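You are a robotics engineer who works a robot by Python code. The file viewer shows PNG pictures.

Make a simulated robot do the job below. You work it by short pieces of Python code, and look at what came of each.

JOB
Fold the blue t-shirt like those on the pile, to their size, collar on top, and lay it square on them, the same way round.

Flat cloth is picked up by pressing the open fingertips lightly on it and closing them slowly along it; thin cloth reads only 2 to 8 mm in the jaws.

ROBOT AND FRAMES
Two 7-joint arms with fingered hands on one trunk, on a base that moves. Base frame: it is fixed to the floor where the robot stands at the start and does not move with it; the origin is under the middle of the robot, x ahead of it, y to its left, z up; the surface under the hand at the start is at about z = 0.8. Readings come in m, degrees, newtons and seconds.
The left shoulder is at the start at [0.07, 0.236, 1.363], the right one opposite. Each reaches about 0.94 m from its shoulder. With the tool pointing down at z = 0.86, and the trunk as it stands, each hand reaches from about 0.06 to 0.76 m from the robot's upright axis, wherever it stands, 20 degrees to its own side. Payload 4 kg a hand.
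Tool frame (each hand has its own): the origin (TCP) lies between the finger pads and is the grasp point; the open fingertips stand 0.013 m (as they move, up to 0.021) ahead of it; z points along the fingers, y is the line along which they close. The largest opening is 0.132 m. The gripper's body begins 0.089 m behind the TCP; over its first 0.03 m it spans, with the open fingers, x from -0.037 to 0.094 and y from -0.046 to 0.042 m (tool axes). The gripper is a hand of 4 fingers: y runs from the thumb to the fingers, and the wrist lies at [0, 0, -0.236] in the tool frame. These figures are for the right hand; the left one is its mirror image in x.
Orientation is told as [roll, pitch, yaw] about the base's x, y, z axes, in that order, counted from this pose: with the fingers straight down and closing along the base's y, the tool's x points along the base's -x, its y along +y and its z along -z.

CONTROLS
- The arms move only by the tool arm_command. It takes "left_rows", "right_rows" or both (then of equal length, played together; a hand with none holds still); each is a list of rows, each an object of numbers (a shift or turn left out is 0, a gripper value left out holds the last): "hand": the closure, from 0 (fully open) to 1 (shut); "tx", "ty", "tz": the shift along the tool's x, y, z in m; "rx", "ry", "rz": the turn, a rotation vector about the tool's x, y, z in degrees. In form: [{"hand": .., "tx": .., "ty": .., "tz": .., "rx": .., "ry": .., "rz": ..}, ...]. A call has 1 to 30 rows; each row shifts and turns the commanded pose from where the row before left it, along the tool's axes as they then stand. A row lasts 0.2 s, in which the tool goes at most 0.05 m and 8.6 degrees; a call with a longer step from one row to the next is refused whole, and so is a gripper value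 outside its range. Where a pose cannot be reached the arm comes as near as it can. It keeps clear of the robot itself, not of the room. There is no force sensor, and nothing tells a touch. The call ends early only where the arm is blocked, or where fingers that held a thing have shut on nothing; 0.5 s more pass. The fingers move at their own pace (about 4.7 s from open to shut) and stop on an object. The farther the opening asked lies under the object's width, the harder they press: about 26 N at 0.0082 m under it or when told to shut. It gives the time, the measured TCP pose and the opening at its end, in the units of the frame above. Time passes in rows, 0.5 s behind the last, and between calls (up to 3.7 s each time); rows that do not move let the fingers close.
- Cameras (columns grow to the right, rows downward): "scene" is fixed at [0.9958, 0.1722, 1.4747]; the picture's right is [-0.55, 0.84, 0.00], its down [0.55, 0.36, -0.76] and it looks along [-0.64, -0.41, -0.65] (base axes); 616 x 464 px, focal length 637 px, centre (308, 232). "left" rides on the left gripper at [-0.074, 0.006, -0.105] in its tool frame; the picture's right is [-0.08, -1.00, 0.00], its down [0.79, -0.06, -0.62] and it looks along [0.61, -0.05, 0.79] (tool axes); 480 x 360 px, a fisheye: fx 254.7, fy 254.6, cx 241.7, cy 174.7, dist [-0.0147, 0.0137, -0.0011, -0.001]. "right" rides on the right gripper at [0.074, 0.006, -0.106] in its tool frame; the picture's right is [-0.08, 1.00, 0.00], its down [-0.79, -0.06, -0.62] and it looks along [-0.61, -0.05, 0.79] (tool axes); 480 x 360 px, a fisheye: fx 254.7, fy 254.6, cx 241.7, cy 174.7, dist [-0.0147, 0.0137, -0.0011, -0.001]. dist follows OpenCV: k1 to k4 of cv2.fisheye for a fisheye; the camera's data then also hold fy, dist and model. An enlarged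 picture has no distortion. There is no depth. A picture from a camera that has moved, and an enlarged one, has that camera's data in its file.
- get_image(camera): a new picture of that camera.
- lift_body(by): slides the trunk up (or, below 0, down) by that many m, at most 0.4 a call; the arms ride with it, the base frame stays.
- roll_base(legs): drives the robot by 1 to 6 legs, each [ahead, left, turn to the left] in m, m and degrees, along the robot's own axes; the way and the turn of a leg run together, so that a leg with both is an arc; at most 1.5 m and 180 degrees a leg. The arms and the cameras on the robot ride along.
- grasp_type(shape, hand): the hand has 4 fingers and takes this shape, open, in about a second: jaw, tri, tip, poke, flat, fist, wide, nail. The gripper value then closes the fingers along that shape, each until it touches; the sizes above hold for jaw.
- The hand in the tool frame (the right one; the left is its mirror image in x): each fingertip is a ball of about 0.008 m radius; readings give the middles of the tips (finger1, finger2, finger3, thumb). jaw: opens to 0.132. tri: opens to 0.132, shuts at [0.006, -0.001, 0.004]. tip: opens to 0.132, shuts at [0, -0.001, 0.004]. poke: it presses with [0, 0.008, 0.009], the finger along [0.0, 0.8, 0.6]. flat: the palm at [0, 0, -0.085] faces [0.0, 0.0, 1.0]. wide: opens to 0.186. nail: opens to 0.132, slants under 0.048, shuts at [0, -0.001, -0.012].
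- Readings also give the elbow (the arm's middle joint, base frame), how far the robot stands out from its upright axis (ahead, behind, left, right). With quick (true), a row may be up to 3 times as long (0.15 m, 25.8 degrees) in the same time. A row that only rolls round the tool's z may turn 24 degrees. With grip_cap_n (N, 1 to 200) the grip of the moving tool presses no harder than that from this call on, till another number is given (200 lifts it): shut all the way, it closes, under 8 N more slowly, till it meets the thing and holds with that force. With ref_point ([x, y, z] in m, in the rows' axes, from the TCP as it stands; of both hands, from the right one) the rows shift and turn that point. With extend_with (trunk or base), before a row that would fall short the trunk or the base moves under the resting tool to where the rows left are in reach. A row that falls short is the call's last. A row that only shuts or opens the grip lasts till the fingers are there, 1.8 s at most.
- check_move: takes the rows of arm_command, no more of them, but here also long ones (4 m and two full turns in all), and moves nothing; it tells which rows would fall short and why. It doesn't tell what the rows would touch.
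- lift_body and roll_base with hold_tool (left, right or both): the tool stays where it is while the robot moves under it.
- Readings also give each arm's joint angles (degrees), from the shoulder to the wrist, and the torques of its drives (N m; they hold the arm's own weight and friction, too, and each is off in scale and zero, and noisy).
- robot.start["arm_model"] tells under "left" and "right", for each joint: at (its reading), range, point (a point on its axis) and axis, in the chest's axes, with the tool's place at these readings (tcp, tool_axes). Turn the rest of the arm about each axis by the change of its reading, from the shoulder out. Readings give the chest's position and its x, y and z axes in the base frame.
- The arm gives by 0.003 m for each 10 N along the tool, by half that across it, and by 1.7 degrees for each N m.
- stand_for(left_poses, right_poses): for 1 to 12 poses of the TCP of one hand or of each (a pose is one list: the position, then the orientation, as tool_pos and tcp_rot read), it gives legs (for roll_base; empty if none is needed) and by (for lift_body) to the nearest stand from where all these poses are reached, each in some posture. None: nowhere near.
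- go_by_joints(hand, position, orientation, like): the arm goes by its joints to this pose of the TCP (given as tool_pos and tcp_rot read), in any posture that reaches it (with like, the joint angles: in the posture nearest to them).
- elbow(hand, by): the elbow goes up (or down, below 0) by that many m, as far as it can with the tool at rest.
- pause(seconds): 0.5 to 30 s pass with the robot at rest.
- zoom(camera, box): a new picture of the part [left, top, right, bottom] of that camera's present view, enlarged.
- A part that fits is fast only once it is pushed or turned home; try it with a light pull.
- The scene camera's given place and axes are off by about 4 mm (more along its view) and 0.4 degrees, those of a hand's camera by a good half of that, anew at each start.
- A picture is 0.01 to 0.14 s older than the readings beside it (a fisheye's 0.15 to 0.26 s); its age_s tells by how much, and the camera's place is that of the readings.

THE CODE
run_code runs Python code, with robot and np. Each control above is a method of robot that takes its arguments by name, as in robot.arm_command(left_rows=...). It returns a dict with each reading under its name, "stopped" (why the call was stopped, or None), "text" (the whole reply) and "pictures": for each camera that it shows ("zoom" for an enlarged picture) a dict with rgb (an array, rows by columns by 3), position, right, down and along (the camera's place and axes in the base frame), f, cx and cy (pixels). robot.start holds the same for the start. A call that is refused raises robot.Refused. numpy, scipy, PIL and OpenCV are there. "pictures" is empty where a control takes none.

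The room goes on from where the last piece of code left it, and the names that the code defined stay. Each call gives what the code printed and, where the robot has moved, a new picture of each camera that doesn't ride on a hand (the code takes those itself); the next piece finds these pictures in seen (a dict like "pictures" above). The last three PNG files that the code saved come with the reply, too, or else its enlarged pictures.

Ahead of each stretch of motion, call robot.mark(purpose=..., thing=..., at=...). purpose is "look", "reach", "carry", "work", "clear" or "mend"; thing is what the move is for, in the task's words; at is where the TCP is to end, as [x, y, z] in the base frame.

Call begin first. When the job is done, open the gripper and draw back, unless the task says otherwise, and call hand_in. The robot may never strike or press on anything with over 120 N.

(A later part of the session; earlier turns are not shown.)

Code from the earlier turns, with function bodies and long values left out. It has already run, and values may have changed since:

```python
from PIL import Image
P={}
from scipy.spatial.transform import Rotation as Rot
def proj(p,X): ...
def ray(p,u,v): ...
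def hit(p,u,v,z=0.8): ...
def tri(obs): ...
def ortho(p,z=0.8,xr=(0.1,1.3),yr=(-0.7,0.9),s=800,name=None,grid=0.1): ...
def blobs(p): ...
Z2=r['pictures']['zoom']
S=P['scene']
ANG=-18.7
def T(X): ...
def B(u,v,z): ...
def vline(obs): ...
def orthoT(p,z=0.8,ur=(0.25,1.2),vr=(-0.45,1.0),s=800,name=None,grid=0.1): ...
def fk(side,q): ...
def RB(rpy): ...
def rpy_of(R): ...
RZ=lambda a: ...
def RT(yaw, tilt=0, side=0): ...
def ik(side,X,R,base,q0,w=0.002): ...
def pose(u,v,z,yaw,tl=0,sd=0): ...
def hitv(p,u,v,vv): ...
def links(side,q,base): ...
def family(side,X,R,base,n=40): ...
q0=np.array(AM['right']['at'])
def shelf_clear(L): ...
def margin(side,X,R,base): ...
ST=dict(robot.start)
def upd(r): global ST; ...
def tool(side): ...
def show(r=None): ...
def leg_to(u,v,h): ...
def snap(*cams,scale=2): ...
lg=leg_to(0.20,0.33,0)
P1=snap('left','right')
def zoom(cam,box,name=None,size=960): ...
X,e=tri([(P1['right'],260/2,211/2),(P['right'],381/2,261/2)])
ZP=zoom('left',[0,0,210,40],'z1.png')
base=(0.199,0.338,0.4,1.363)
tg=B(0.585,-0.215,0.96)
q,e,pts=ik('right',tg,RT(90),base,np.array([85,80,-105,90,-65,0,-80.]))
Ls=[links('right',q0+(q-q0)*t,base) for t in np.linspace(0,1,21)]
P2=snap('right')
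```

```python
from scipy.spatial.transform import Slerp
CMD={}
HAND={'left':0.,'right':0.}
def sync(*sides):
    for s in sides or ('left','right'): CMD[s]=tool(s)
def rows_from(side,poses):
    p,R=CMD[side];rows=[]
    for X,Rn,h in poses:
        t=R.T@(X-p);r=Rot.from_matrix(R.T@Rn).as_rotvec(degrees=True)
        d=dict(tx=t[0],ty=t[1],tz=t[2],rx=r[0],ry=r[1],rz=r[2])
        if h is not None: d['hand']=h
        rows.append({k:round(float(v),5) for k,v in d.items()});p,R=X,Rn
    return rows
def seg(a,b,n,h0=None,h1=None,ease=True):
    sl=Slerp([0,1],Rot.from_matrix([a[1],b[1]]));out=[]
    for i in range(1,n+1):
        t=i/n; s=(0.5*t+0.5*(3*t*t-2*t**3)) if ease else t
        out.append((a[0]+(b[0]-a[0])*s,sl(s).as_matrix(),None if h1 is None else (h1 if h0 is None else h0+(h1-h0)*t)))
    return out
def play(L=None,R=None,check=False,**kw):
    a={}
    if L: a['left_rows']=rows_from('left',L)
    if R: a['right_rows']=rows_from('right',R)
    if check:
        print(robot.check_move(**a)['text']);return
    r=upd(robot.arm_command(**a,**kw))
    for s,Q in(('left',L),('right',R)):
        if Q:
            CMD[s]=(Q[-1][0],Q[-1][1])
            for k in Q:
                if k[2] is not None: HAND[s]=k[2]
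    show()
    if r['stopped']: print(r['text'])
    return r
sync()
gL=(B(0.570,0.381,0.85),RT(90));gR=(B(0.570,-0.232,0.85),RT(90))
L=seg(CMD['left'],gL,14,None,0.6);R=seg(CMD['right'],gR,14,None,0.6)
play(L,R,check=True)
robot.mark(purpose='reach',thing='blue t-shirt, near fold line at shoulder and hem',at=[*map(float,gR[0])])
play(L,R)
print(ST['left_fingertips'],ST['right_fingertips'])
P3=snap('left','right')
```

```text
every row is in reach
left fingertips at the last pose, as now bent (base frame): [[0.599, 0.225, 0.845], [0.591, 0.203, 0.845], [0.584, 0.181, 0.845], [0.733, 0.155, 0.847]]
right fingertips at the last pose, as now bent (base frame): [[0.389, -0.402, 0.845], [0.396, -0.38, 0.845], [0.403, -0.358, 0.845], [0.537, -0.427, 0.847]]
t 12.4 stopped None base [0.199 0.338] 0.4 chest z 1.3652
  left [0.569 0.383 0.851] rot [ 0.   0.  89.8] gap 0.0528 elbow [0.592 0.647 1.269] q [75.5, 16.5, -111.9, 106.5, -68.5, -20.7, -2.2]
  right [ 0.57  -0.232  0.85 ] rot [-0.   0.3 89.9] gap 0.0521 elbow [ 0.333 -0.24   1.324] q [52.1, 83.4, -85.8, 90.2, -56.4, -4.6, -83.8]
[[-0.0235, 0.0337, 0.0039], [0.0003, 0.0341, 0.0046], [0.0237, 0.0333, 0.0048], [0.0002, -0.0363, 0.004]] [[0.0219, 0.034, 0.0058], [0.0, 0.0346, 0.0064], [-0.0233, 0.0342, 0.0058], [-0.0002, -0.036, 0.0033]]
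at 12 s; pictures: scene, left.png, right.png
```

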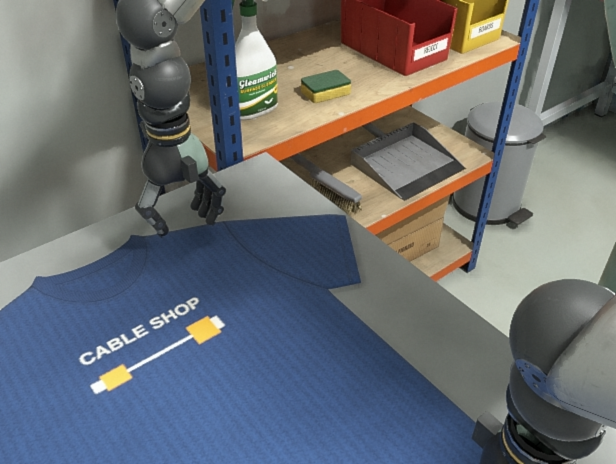

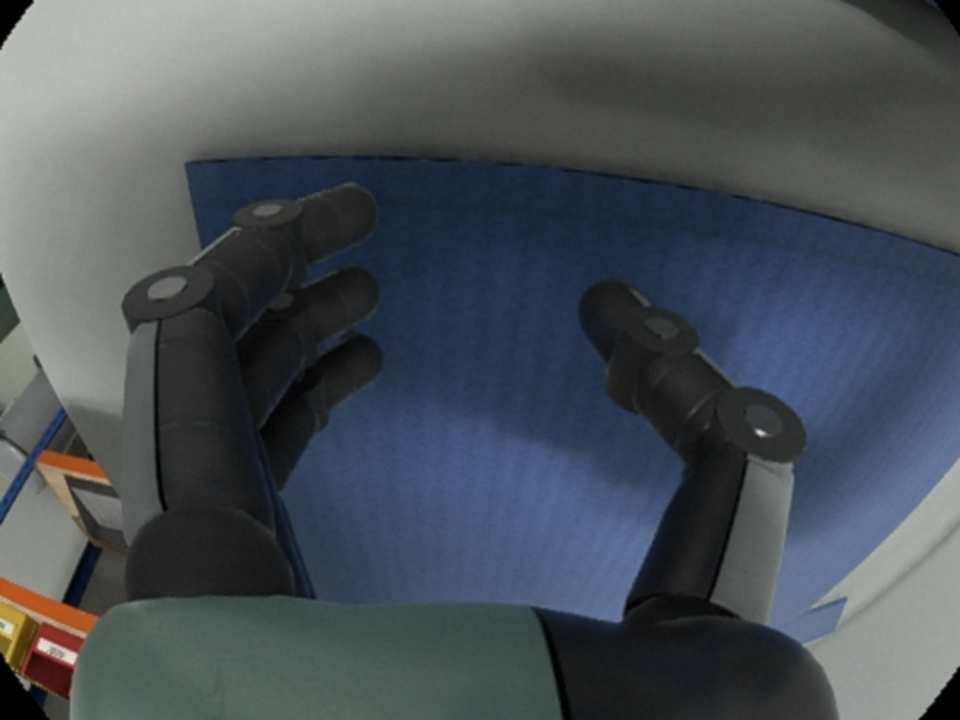

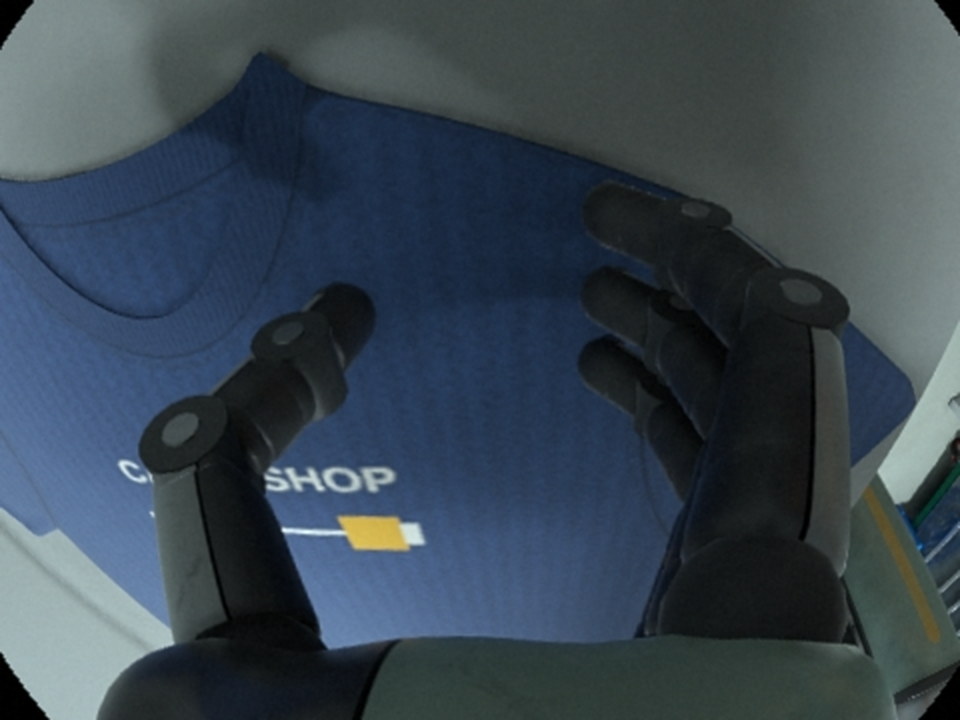

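```python
for nm,obs in dict(
 hem13=[(P1['left'],492/2,435/2),(P3['left'],185.5/2,162/2)],
 hem03=[(P['left'],276/2,96/2),(P3['left'],185.5/2,162/2)],
 col13=[(P1['right'],224/2,51/2),(P3['right'],260/2,52/2)],
 col03=[(P['right'],412/2,101/2),(P3['right'],260/2,52/2)],
 base23=[(P2['right'],404/2,24/2),(P3['right'],306/2,86/2)],
 sq23=[(P2['right'],413/2,385/2),(P3['right'],374/2,533/2)],
 sq13=[(P['right'],338.35,94.8),(P2['right'],413/2,385/2)]).items():
    X,e=tri(obs);print(nm,T(X),np.round(e,4))
print(ST['left_joint torques'],ST['right_joint torques'])
orthoT(P3['left'],z=0.80,ur=(0.42,0.75),vr=(0.2,0.5),s=2500,name='o1.png',grid=0.02)
orthoT(P3['right'],z=0.803,ur=(0.42,0.75),vr=(-0.35,-0.05),s=2500,name='o2.png',grid=0.02)
```

```text
hem13 [0.457 0.408 0.788] [0.002 0.002]
hem03 [0.463 0.409 0.798] [0.001 0.001]
col13 [ 0.636 -0.305  0.795] [0.001 0.001]
col03 [ 0.638 -0.303  0.789] [0.003 0.003]
base23 [ 0.619 -0.289  0.804] [0.002 0.002]
sq23 [ 0.648 -0.055  0.802] [0.001 0.001]
sq13 [ 0.648 -0.053  0.8  ] [0. 0.]
[17.9, 0.28, 6.0, 4.13, -0.14, -0.13, 0.05] [8.59, 12.13, 7.82, 0.12, 0.19, -0.11, -0.04]
at 12 s; pictures: o1.png, o2.png
```

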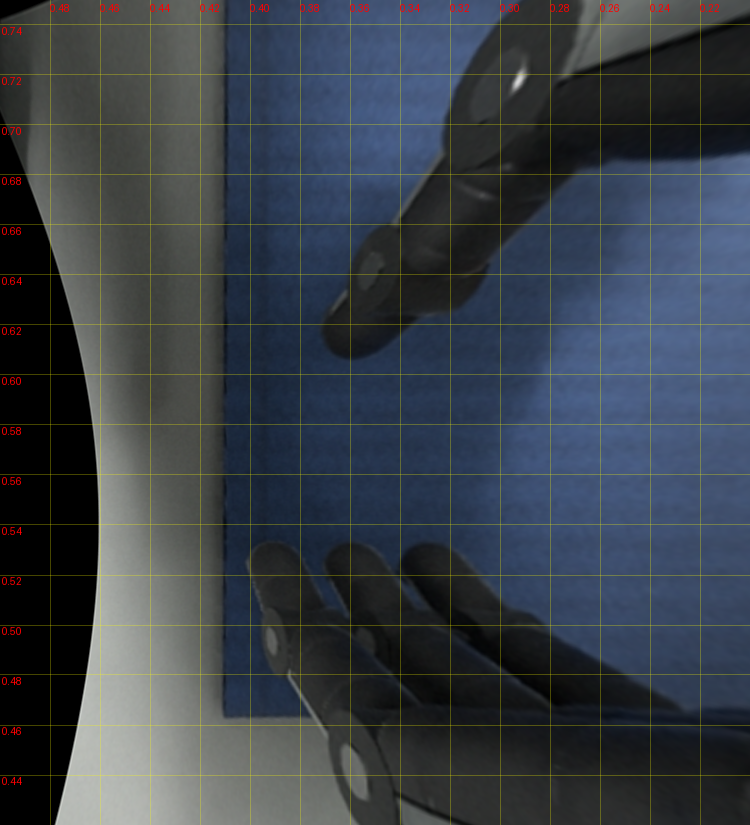

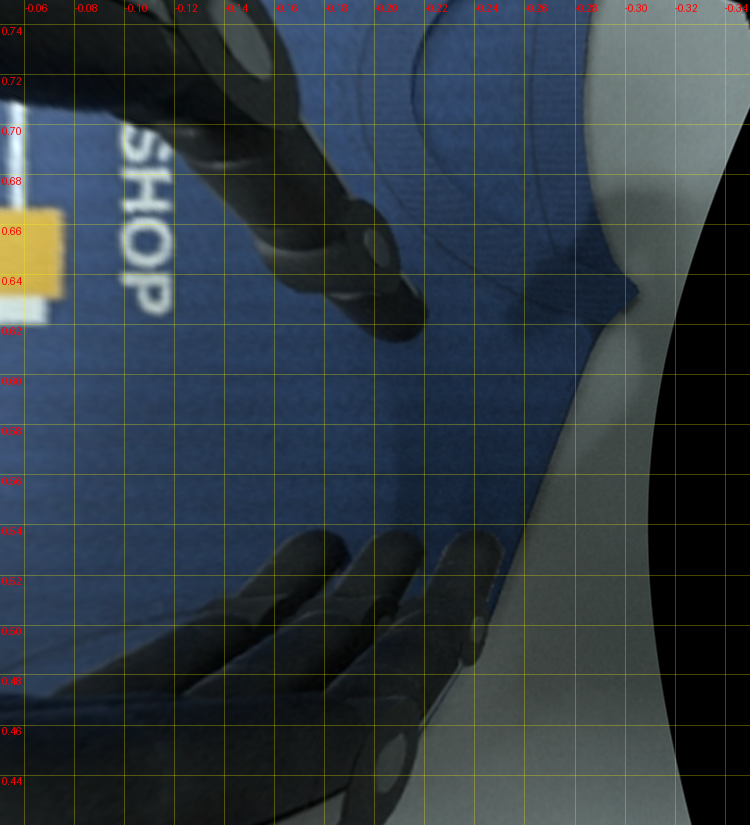

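```python
def jac(side,r):
    q=np.array(r[side+'_joint angles']);p,_,_=fk(side,q);J=np.zeros((3,7))
    for i in range(7):
        d=q.copy();d[i]+=0.01;J[:,i]=(fk(side,d)[0]-p)/np.radians(0.01)
    return J
def force(side,r0,r1):
    dt=np.array(r1[side+'_joint torques'])-np.array(r0[side+'_joint torques'])
    return -np.linalg.lstsq(jac(side,r1).T,dt,rcond=None)[0]
def tips():
    for s in('left','right'): print('  ',s,'tips',ST[s+'_fingertips'],'tq',ST[s+'_joint torques'])
REF=ST
gL=(B(0.570,0.381,0.812),RT(90));gR=(B(0.570,-0.232,0.812),RT(90))
robot.mark(purpose='reach',thing='blue t-shirt, near fold line at shoulder and hem',at=[*map(float,gR[0])])
play(seg(CMD['left'],gL,5),seg(CMD['right'],gR,5));tips()
for s in('left','right'):print(s,force(s,REF,ST))
P4=snap('left','right')
```

```text
t 13.8 stopped None base [0.199 0.338] 0.4 chest z 1.3657
  left [0.569 0.382 0.814] rot [ 0.1 -0.1 89.8] gap 0.0528 elbow [0.586 0.64  1.246] q [71.7, 15.3, -113.9, 100.8, -64.7, -22.6, -6.8]
  right [ 0.57  -0.232  0.816] rot [ 0.1  0.2 90. ] gap 0.0525 elbow [ 0.348 -0.234  1.305] q [49.1, 79.5, -87.1, 85.0, -52.2, -4.1, -85.2]
   left tips [[-0.0235, 0.0337, 0.0039], [0.0003, 0.0341, 0.0046], [0.0237, 0.0333, 0.0048], [0.0002, -0.0363, 0.004]] tq [15.94, -0.59, 5.35, 3.88, -0.24, 0.14, -0.05]
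   right tips [[0.0219, 0.034, 0.0058], [0.0, 0.0338, 0.0056], [-0.0229, 0.0339, 0.0047], [-0.0002, -0.036, 0.0033]] tq [6.28, 10.15, 5.48, -0.33, 0.52, -0.36, -0.06]
left [0.774 1.532 4.842]
right [-1.02   0.992 10.439]
at 14 s; pictures: scene, left.png, right.png
```

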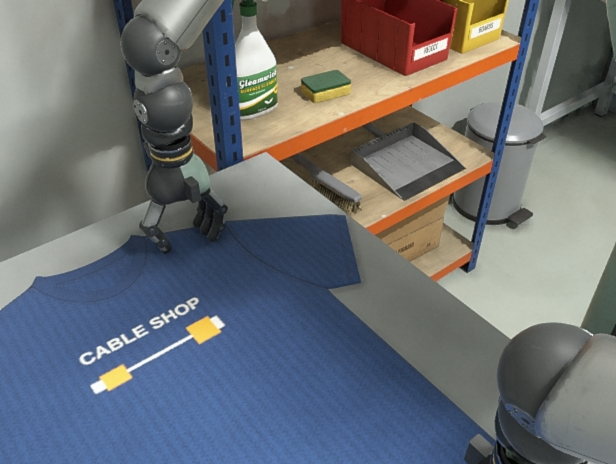

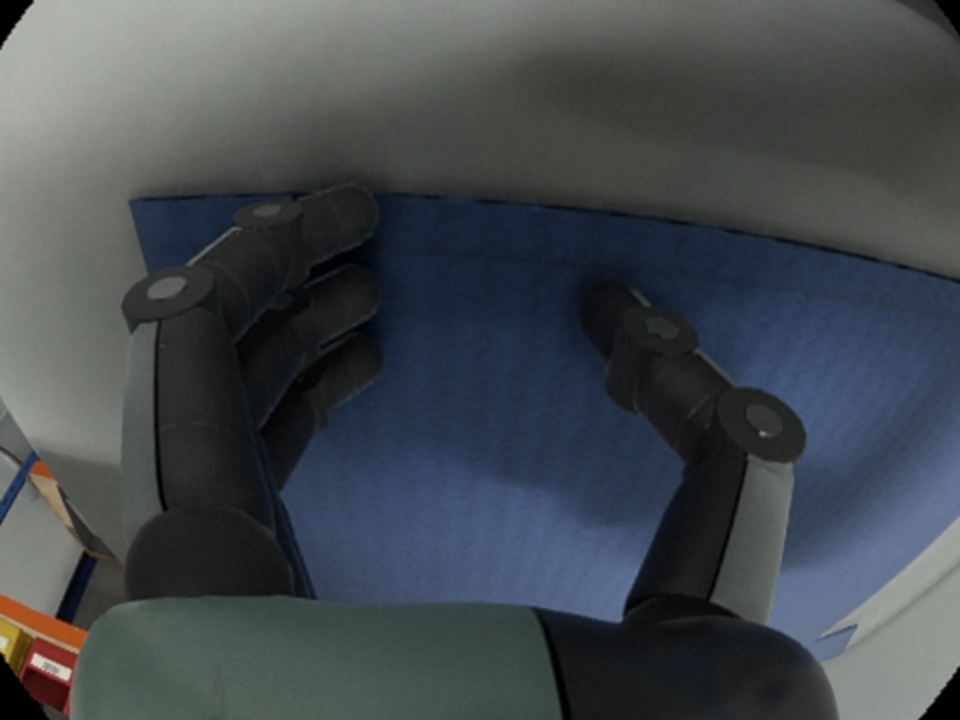

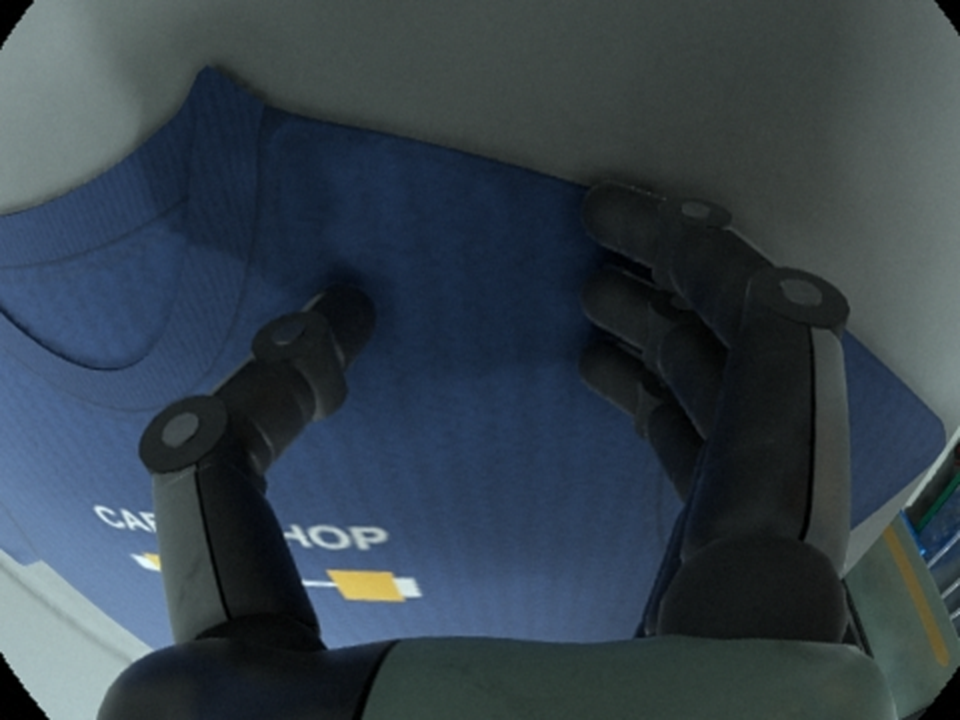

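```python
gL=(B(0.570,0.381,0.811),RT(90));gR=(B(0.570,-0.232,0.812),RT(90))
robot.mark(purpose='work',thing='blue t-shirt: pinch the near fold line',at=[*map(float,gR[0])])
L=seg(CMD['left'],gL,12,0.6,1.0)+[(gL[0],gL[1],1.0)]*2
R=seg(CMD['right'],gR,12,0.6,1.0)+[(gR[0],gR[1],1.0)]*2
play(L,R);tips()
for s in('left','right'):print(s,force(s,REF,ST))
P5=snap('left','right')
```

```text
t 18.3 stopped None base [0.199 0.338] 0.4 chest z 1.3654
  left [0.57  0.383 0.813] rot [ 0.   0.  89.7] gap 0.003 elbow [0.586 0.64  1.246] q [71.7, 15.4, -113.9, 100.8, -64.6, -22.7, -7.0]
  right [ 0.571 -0.232  0.815] rot [-0.3  0.1 90.1] gap 0.0056 elbow [ 0.346 -0.234  1.306] q [48.9, 79.7, -87.1, 85.3, -51.6, -4.1, -85.4]
   left tips [[-0.0233, -0.0012, 0.0006], [0.0002, 0.0129, 0.0048], [0.0226, 0.0008, 0.0005], [0.0003, -0.0004, -0.0011]] tq [16.43, 0.57, 4.9, 4.69, -0.13, 0.12, 0.03]
   right tips [[0.0232, -0.0009, 0.0006], [-0.0001, 0.0143, 0.0053], [-0.0237, 0.0003, 0.001], [0.0002, -0.0019, -0.0002]] tq [6.39, 10.05, 4.99, 0.33, 0.24, -0.02, 0.0]
left [ 1.726 -0.672  1.713]
right [ 0.161 -0.34   8.788]
at 18 s; pictures: scene, left.png, right.png
```

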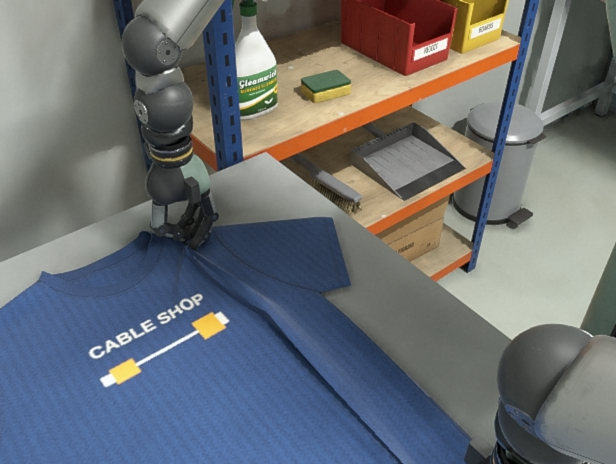

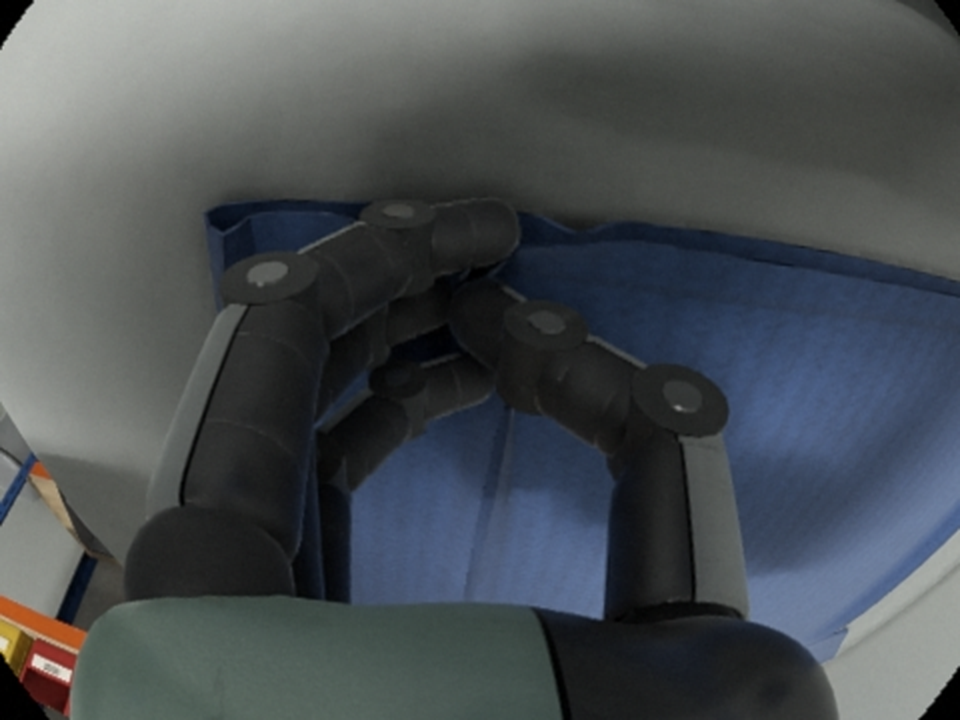

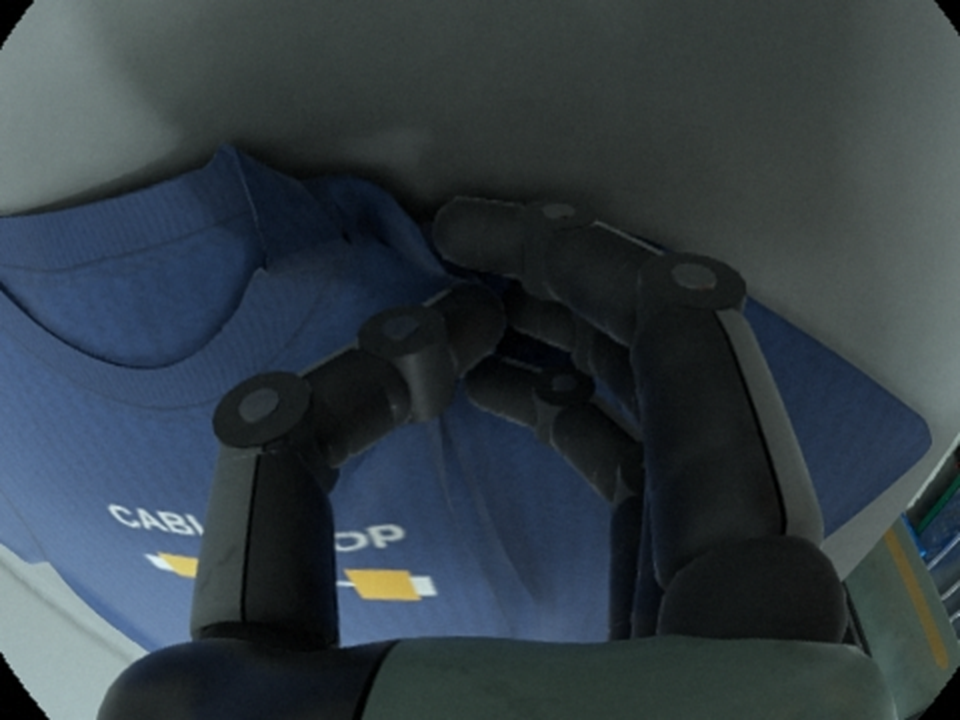

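```python
gL=(B(0.595,0.383,0.87),RT(90));gR=(B(0.595,-0.232,0.87),RT(90))
robot.mark(purpose='work',thing='blue t-shirt: lift the near fold line to tuck the side under',at=[*map(float,gR[0])])
play(seg(CMD['left'],gL,5),seg(CMD['right'],gR,5));tips()
P6=snap('left','right')
```

```text
t 20.0 stopped None base [0.199 0.338] 0.4 chest z 1.3655
  left [0.594 0.385 0.871] rot [ 0.1  0.  89.8] gap 0.0 elbow [0.594 0.652 1.282] q [77.6, 17.4, -109.5, 105.1, -70.3, -17.5, -4.2]
  right [ 0.595 -0.232  0.87 ] rot [-0.3  0.  90. ] gap 0.0 elbow [ 0.343 -0.238  1.322] q [54.3, 81.7, -82.7, 88.0, -61.3, -4.0, -84.4]
   left tips [[-0.0232, -0.0058, 0.0002], [0.0003, 0.0126, 0.0063], [0.0233, -0.0064, -0.001], [0.001, 0.0045, -0.0022]] tq [18.33, -0.01, 6.56, 3.54, -0.08, -0.06, -0.06]
   right tips [[0.023, -0.0076, -0.0004], [0.0002, 0.014, 0.0081], [-0.0233, -0.006, -0.0006], [-0.0007, 0.006, -0.0021]] tq [8.71, 10.98, 8.17, -0.03, 0.29, -0.18, -0.03]
at 21 s; pictures: scene, left.png, right.png
```

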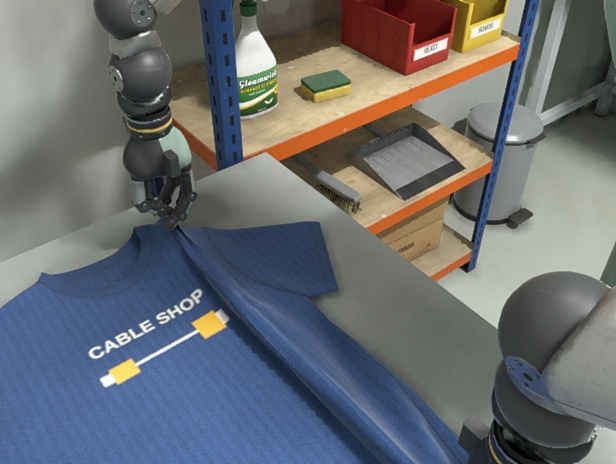

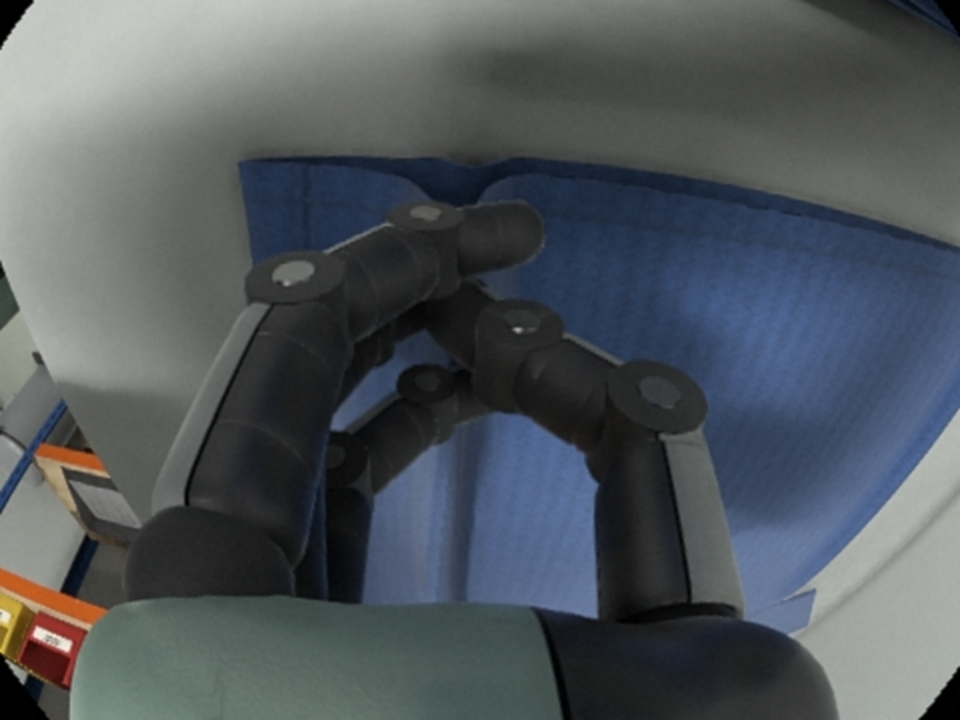

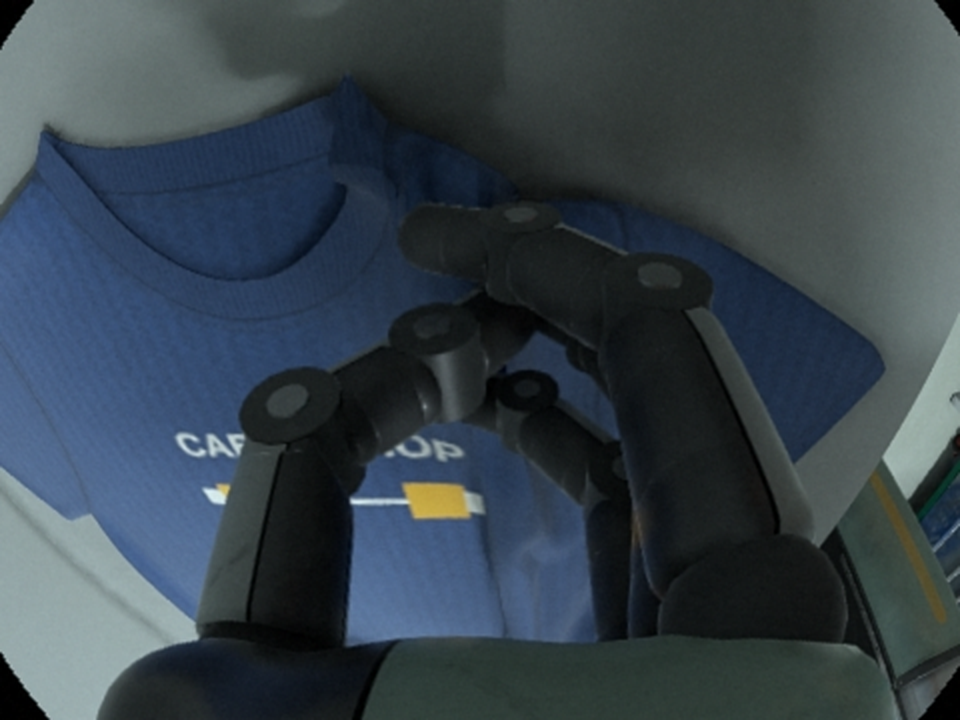

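```python
zoom('scene',[110,150,260,300],'z1.png')
Sx=robot.get_image(camera='scene')['pictures']['scene']
orthoT(Sx,z=0.803,ur=(0.3,1.0),vr=(-0.4,0.4),s=1200,name='o1.png',grid=0.05)
orthoT(P6['left'],z=0.803,ur=(0.4,0.8),vr=(0.1,0.5),s=2000,name='o2.png',grid=0.02)
```

```text
at 21 s; pictures: z1.png, o1.png, o2.png
```

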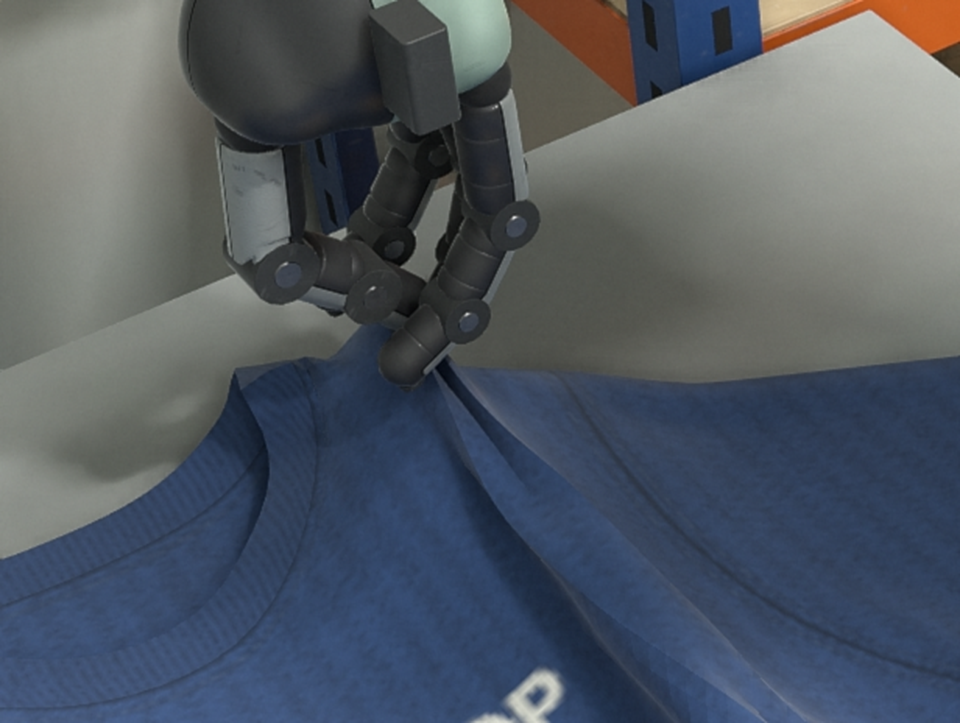

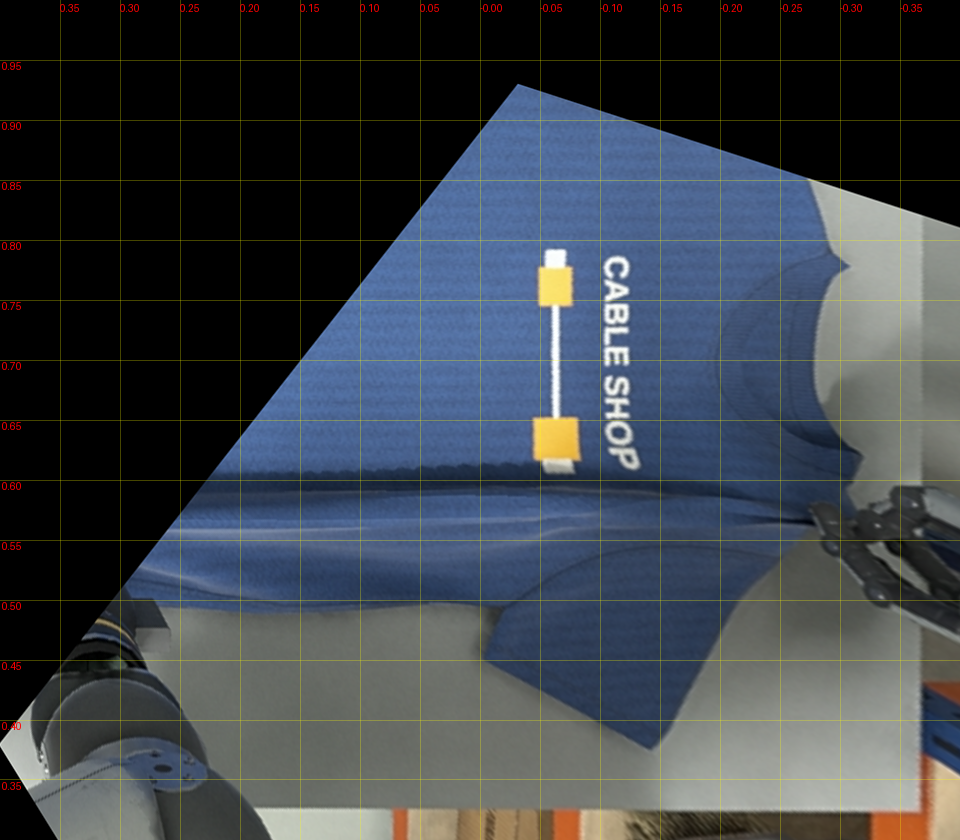

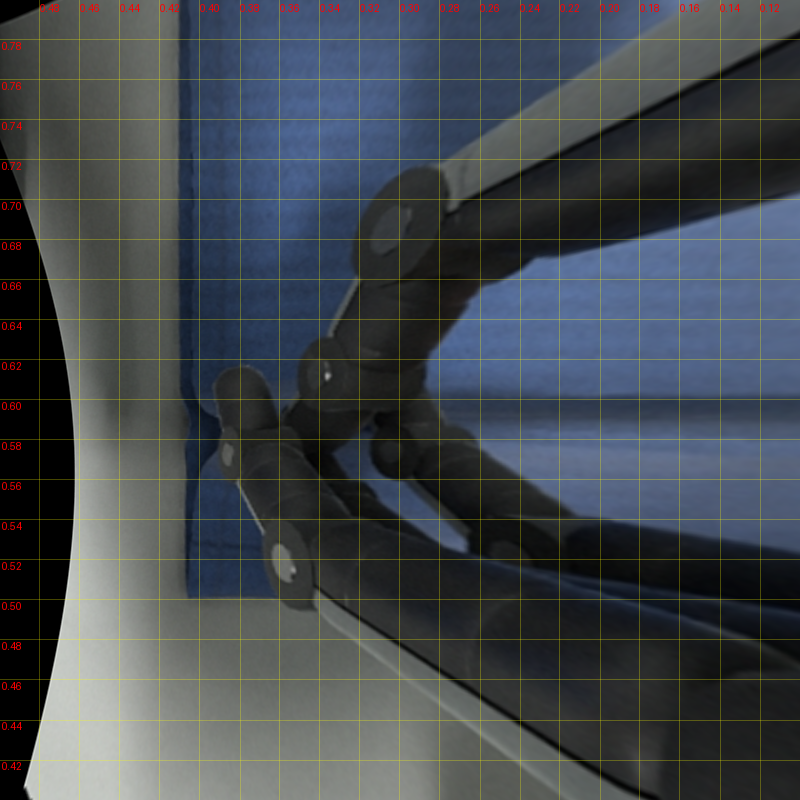

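```python
zoom('left',[110,50,330,200],'z1.png')
zoom('right',[190,200,310,320],'z2.png')
```

```text
at 21 s; pictures: z1.png, z2.png
```

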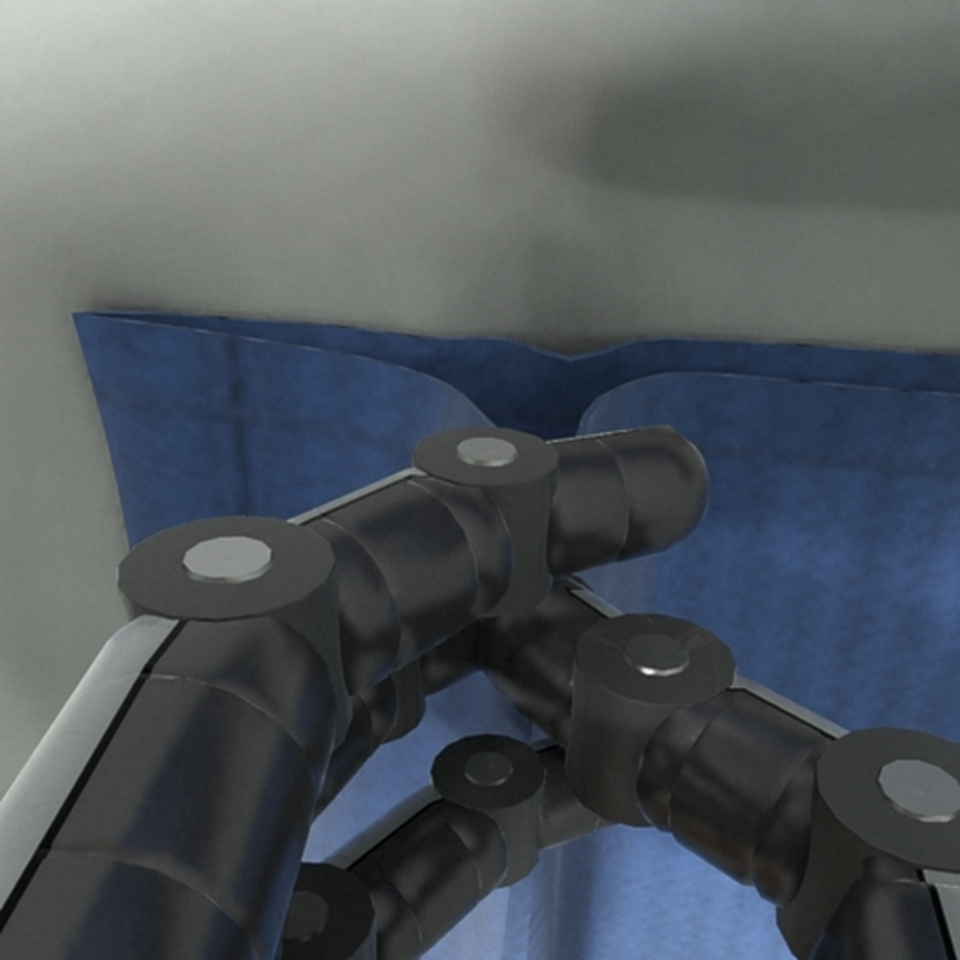

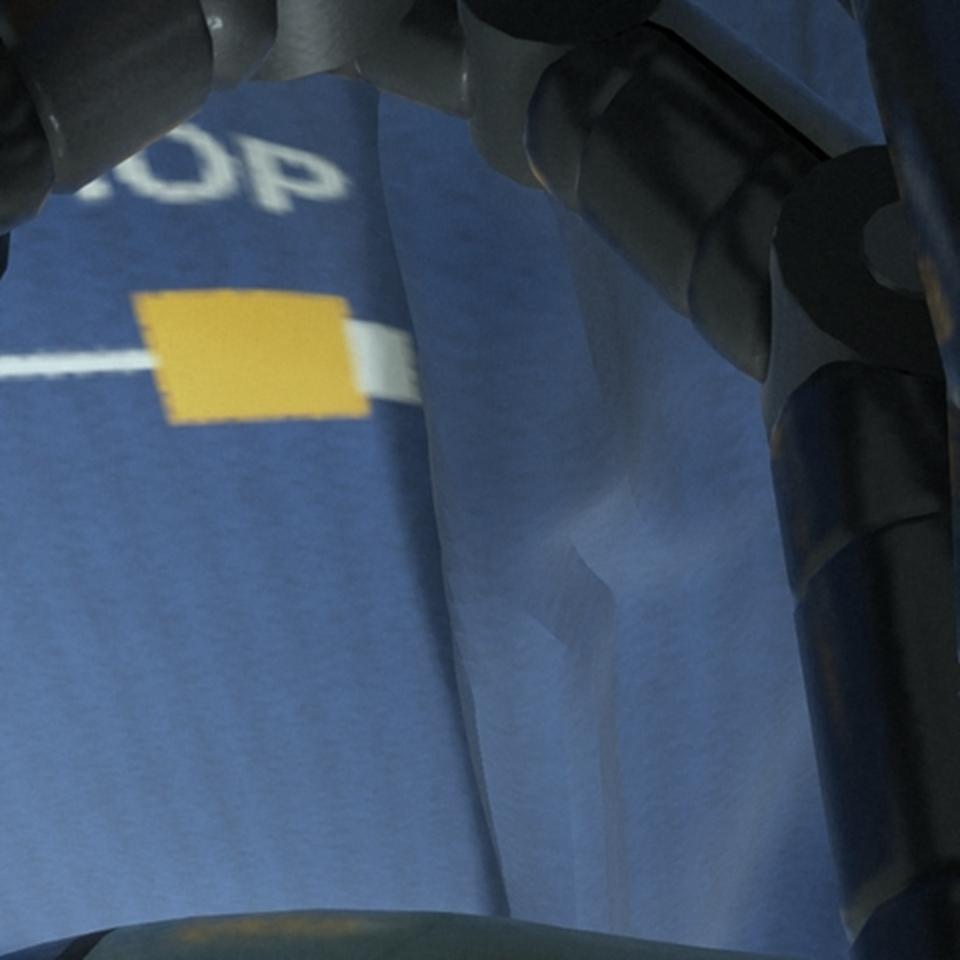

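```python
g1=(B(0.587,0.381,0.832),RT(90));g2=(B(0.587,0.381,0.8085),RT(90))
robot.mark(purpose='mend',thing='blue t-shirt: regrip the hem with both panels',at=[*map(float,g2[0])])
L=seg(CMD['left'],g1,4)+[(g1[0],g1[1],0.47)]*2+seg(g1,g2,4)
play(L);tips();print(force('left',REF,ST))
P7=snap('left')
```

```text
t 21.8 stopped stopped in row 4 (left hand): the held thing left the tool; the commanded pose is now the measured one base [0.199 0.338] 0.4 chest z 1.3647
  left [0.588 0.383 0.84 ] rot [ 0.1  0.  89.8] gap 0.0 elbow [0.591 0.646 1.265] q [74.9, 16.3, -111.9, 102.2, -67.1, -19.7, -6.2]
  right [ 0.595 -0.232  0.87 ] rot [-0.3  0.  90. ] gap 0.0 elbow [ 0.343 -0.237  1.321] q [54.3, 81.7, -82.7, 88.0, -61.3, -4.0, -84.4]
time: 21.8
left_tool_pos: [0.6795, 0.1745, 0.8404]
left_tcp_rot: [0.1, 0.0, 71.1]
left_finger_gap: 0.0
left_shape: jaw
left_fingertips: [[-0.0223, -0.0009, 0.0038], [0.0005, 0.0101, 0.0083], [0.0218, -0.0018, 0.0035], [0.0003, 0.0, 0.0018]]
left_joint angles: [74.9, 16.3, -111.9, 102.2, -67.1, -19.7, -6.2]
left_joint torques: [18.62, 0.06, 6.8, 4.32, -0.05, -0.06, 0.03]
left_elbow: [0.767, 0.4222, 1.265]
right_tool_pos: [0.4893, -0.4106, 0.8696]
right_tcp_rot: [-0.3, 0.0, 71.3]
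right_finger_gap: 0.0
right_shape: jaw
right_fingertips: [[0.0238, -0.0097, -0.0007], [-0.0004, 0.0148, 0.0088], [-0.023, -0.0099, -0.001], [0.0002, 0.0044, -0.0013]]
right_joint angles: [54.3, 81.7, -82.7, 88.0, -61.3, -4.0, -84.4]
right_joint torques: [9.69, 12.0, 8.65, 0.42, 0.13, -0.16, 0.03]
right_elbow: [0.249, -0.335, 1.3209]
left joints allow a turn about the tool's z of: [180.0, -180.0]
trunk travel left (down, up): [-0.844, 0.096]
robot x, y, heading: [0.2973, 0.2563, -18.3]
stands out: [0.47, 0.29, 0.37, 0.67]
chest position: [0.2982, 0.2506, 1.3647]
chest axes: [[0.9511, -0.3089, -0.003], [0.3089, 0.9511, 0.0018], [0.0023, -0.0026, 1.0]]
stopped in row 4 (left hand): the held thing left the tool; the commanded pose is now the measured one
   left tips [[-0.0223, -0.0009, 0.0038], [0.0005, 0.0101, 0.0083], [0.0218, -0.0018, 0.0035], [0.0003, 0.0, 0.0018]] tq [18.62, 0.06, 6.8, 4.32, -0.05, -0.06, 0.03]
   right tips [[0.0238, -0.0097, -0.0007], [-0.0004, 0.0148, 0.0088], [-0.023, -0.0099, -0.001], [0.0002, 0.0044, -0.0013]] tq [9.69, 12.0, 8.65, 0.42, 0.13, -0.16, 0.03]
[-0.046  0.331 -2.258]
at 23 s; pictures: scene, left.png
```

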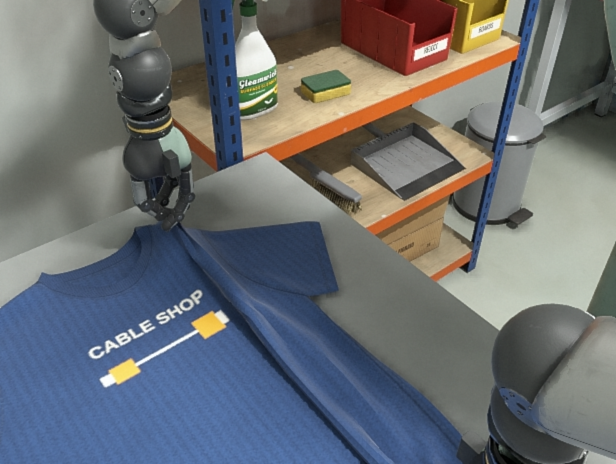

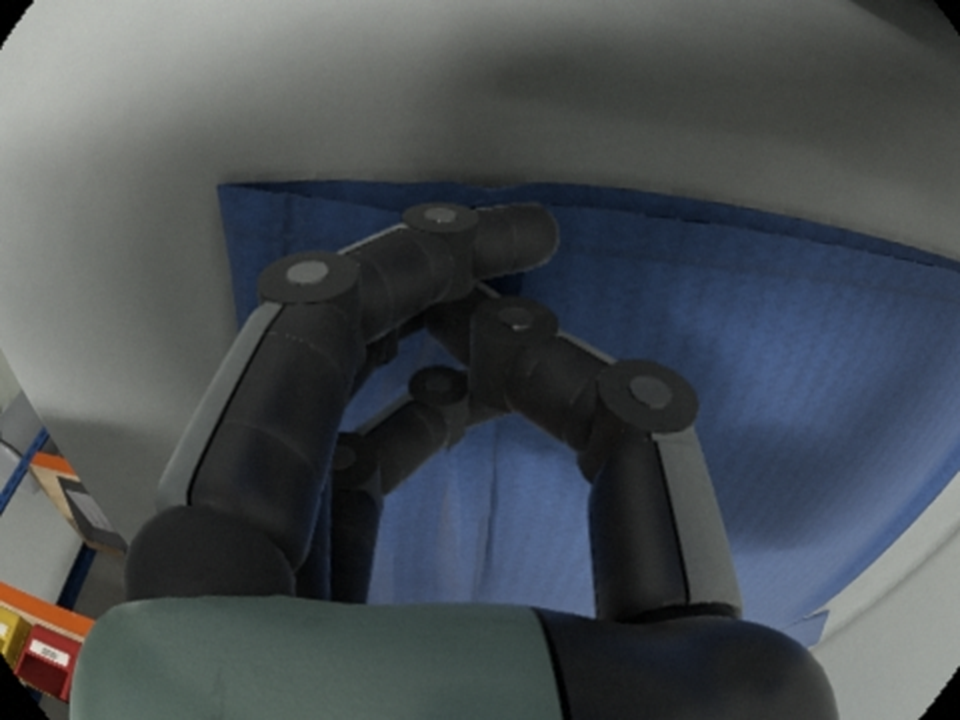

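```python
sync('left')
g1=(B(0.586,0.381,0.835),RT(90));g2=(B(0.586,0.381,0.8085),RT(90))
robot.mark(purpose='mend',thing='blue t-shirt: regrip the hem with both panels',at=[*map(float,g2[0])])
L=seg(CMD['left'],g1,1,None,0.42)+[(g1[0],g1[1],0.42)]*5+seg(g1,g2,5)
play(L);tips();print(force('left',REF,ST))
P7=snap('left')
```

```text
t 25.9 stopped None base [0.199 0.338] 0.4 chest z 1.3651
  left [0.586 0.381 0.813] rot [ 0.4 -0.  89.7] gap 0.0756 elbow [0.586 0.639 1.248] q [72.0, 15.2, -113.2, 97.8, -64.3, -20.6, -9.6]
  right [ 0.595 -0.232  0.87 ] rot [-0.3  0.  90. ] gap 0.0 elbow [ 0.343 -0.237  1.321] q [54.3, 81.7, -82.7, 88.0, -61.3, -4.0, -84.4]
   left tips [[-0.0227, 0.0463, 0.0051], [0.0003, 0.0467, 0.0052], [0.0228, 0.0458, 0.0046], [0.0001, -0.0482, 0.0028]] tq [14.68, 0.02, 4.65, 3.0, 0.37, -0.27, -0.08]
   right tips [[0.0233, -0.0116, -0.0017], [-0.0007, 0.016, 0.0104], [-0.0231, -0.0128, -0.0025], [-0.0001, 0.0046, 0.001]] tq [8.71, 10.78, 8.11, -0.03, 0.29, -0.12, -0.09]
[-0.881  2.451 10.927]
at 26 s; pictures: scene, left.png
```

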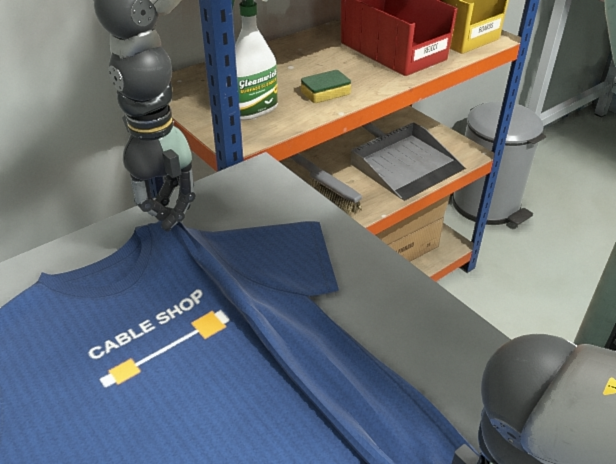

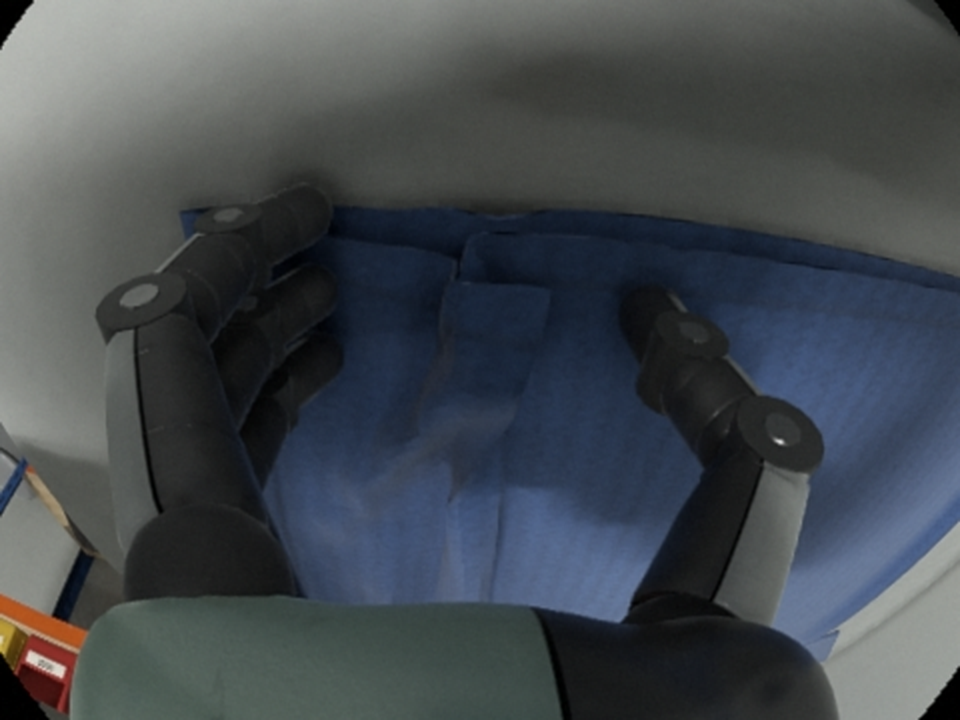

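```python
robot.mark(purpose='mend',thing='blue t-shirt: pinch the hem with both panels',at=[*map(float,g2[0])])
L=seg(CMD['left'],g2,16,0.42,1.0)+[(g2[0],g2[1],1.0)]*2
play(L,grip_cap_n=10);tips();print(force('left',REF,ST))
P8=snap('left')
z=zoom('left',[150,60,330,240],'z1.png')
```

```text
t 30.2 stopped None base [0.199 0.338] 0.4 chest z 1.3648
  left [0.585 0.38  0.812] rot [ 0.3  0.1 89.9] gap 0.0158 elbow [0.586 0.639 1.247] q [71.9, 15.2, -113.3, 98.0, -64.1, -20.9, -9.3]
  right [ 0.595 -0.232  0.87 ] rot [-0.3  0.  90. ] gap 0.0 elbow [ 0.343 -0.237  1.321] q [54.4, 81.6, -82.7, 87.9, -61.4, -4.0, -84.4]
   left tips [[-0.0226, 0.012, 0.0027], [-0.0005, 0.0159, 0.0042], [0.0236, 0.0136, 0.0047], [0.0003, -0.011, 0.001]] tq [17.08, 1.23, 5.7, 2.78, -0.03, -1.04, 0.1]
   right tips [[0.0233, -0.0116, -0.0017], [-0.0007, 0.016, 0.0104], [-0.0231, -0.0128, -0.0025], [-0.0001, 0.0048, 0.0003]] tq [9.27, 11.1, 8.27, 0.32, 0.18, -0.16, -0.02]
[-2.492  0.464  5.716]
at 30 s; pictures: scene, left.png, z1.png
```

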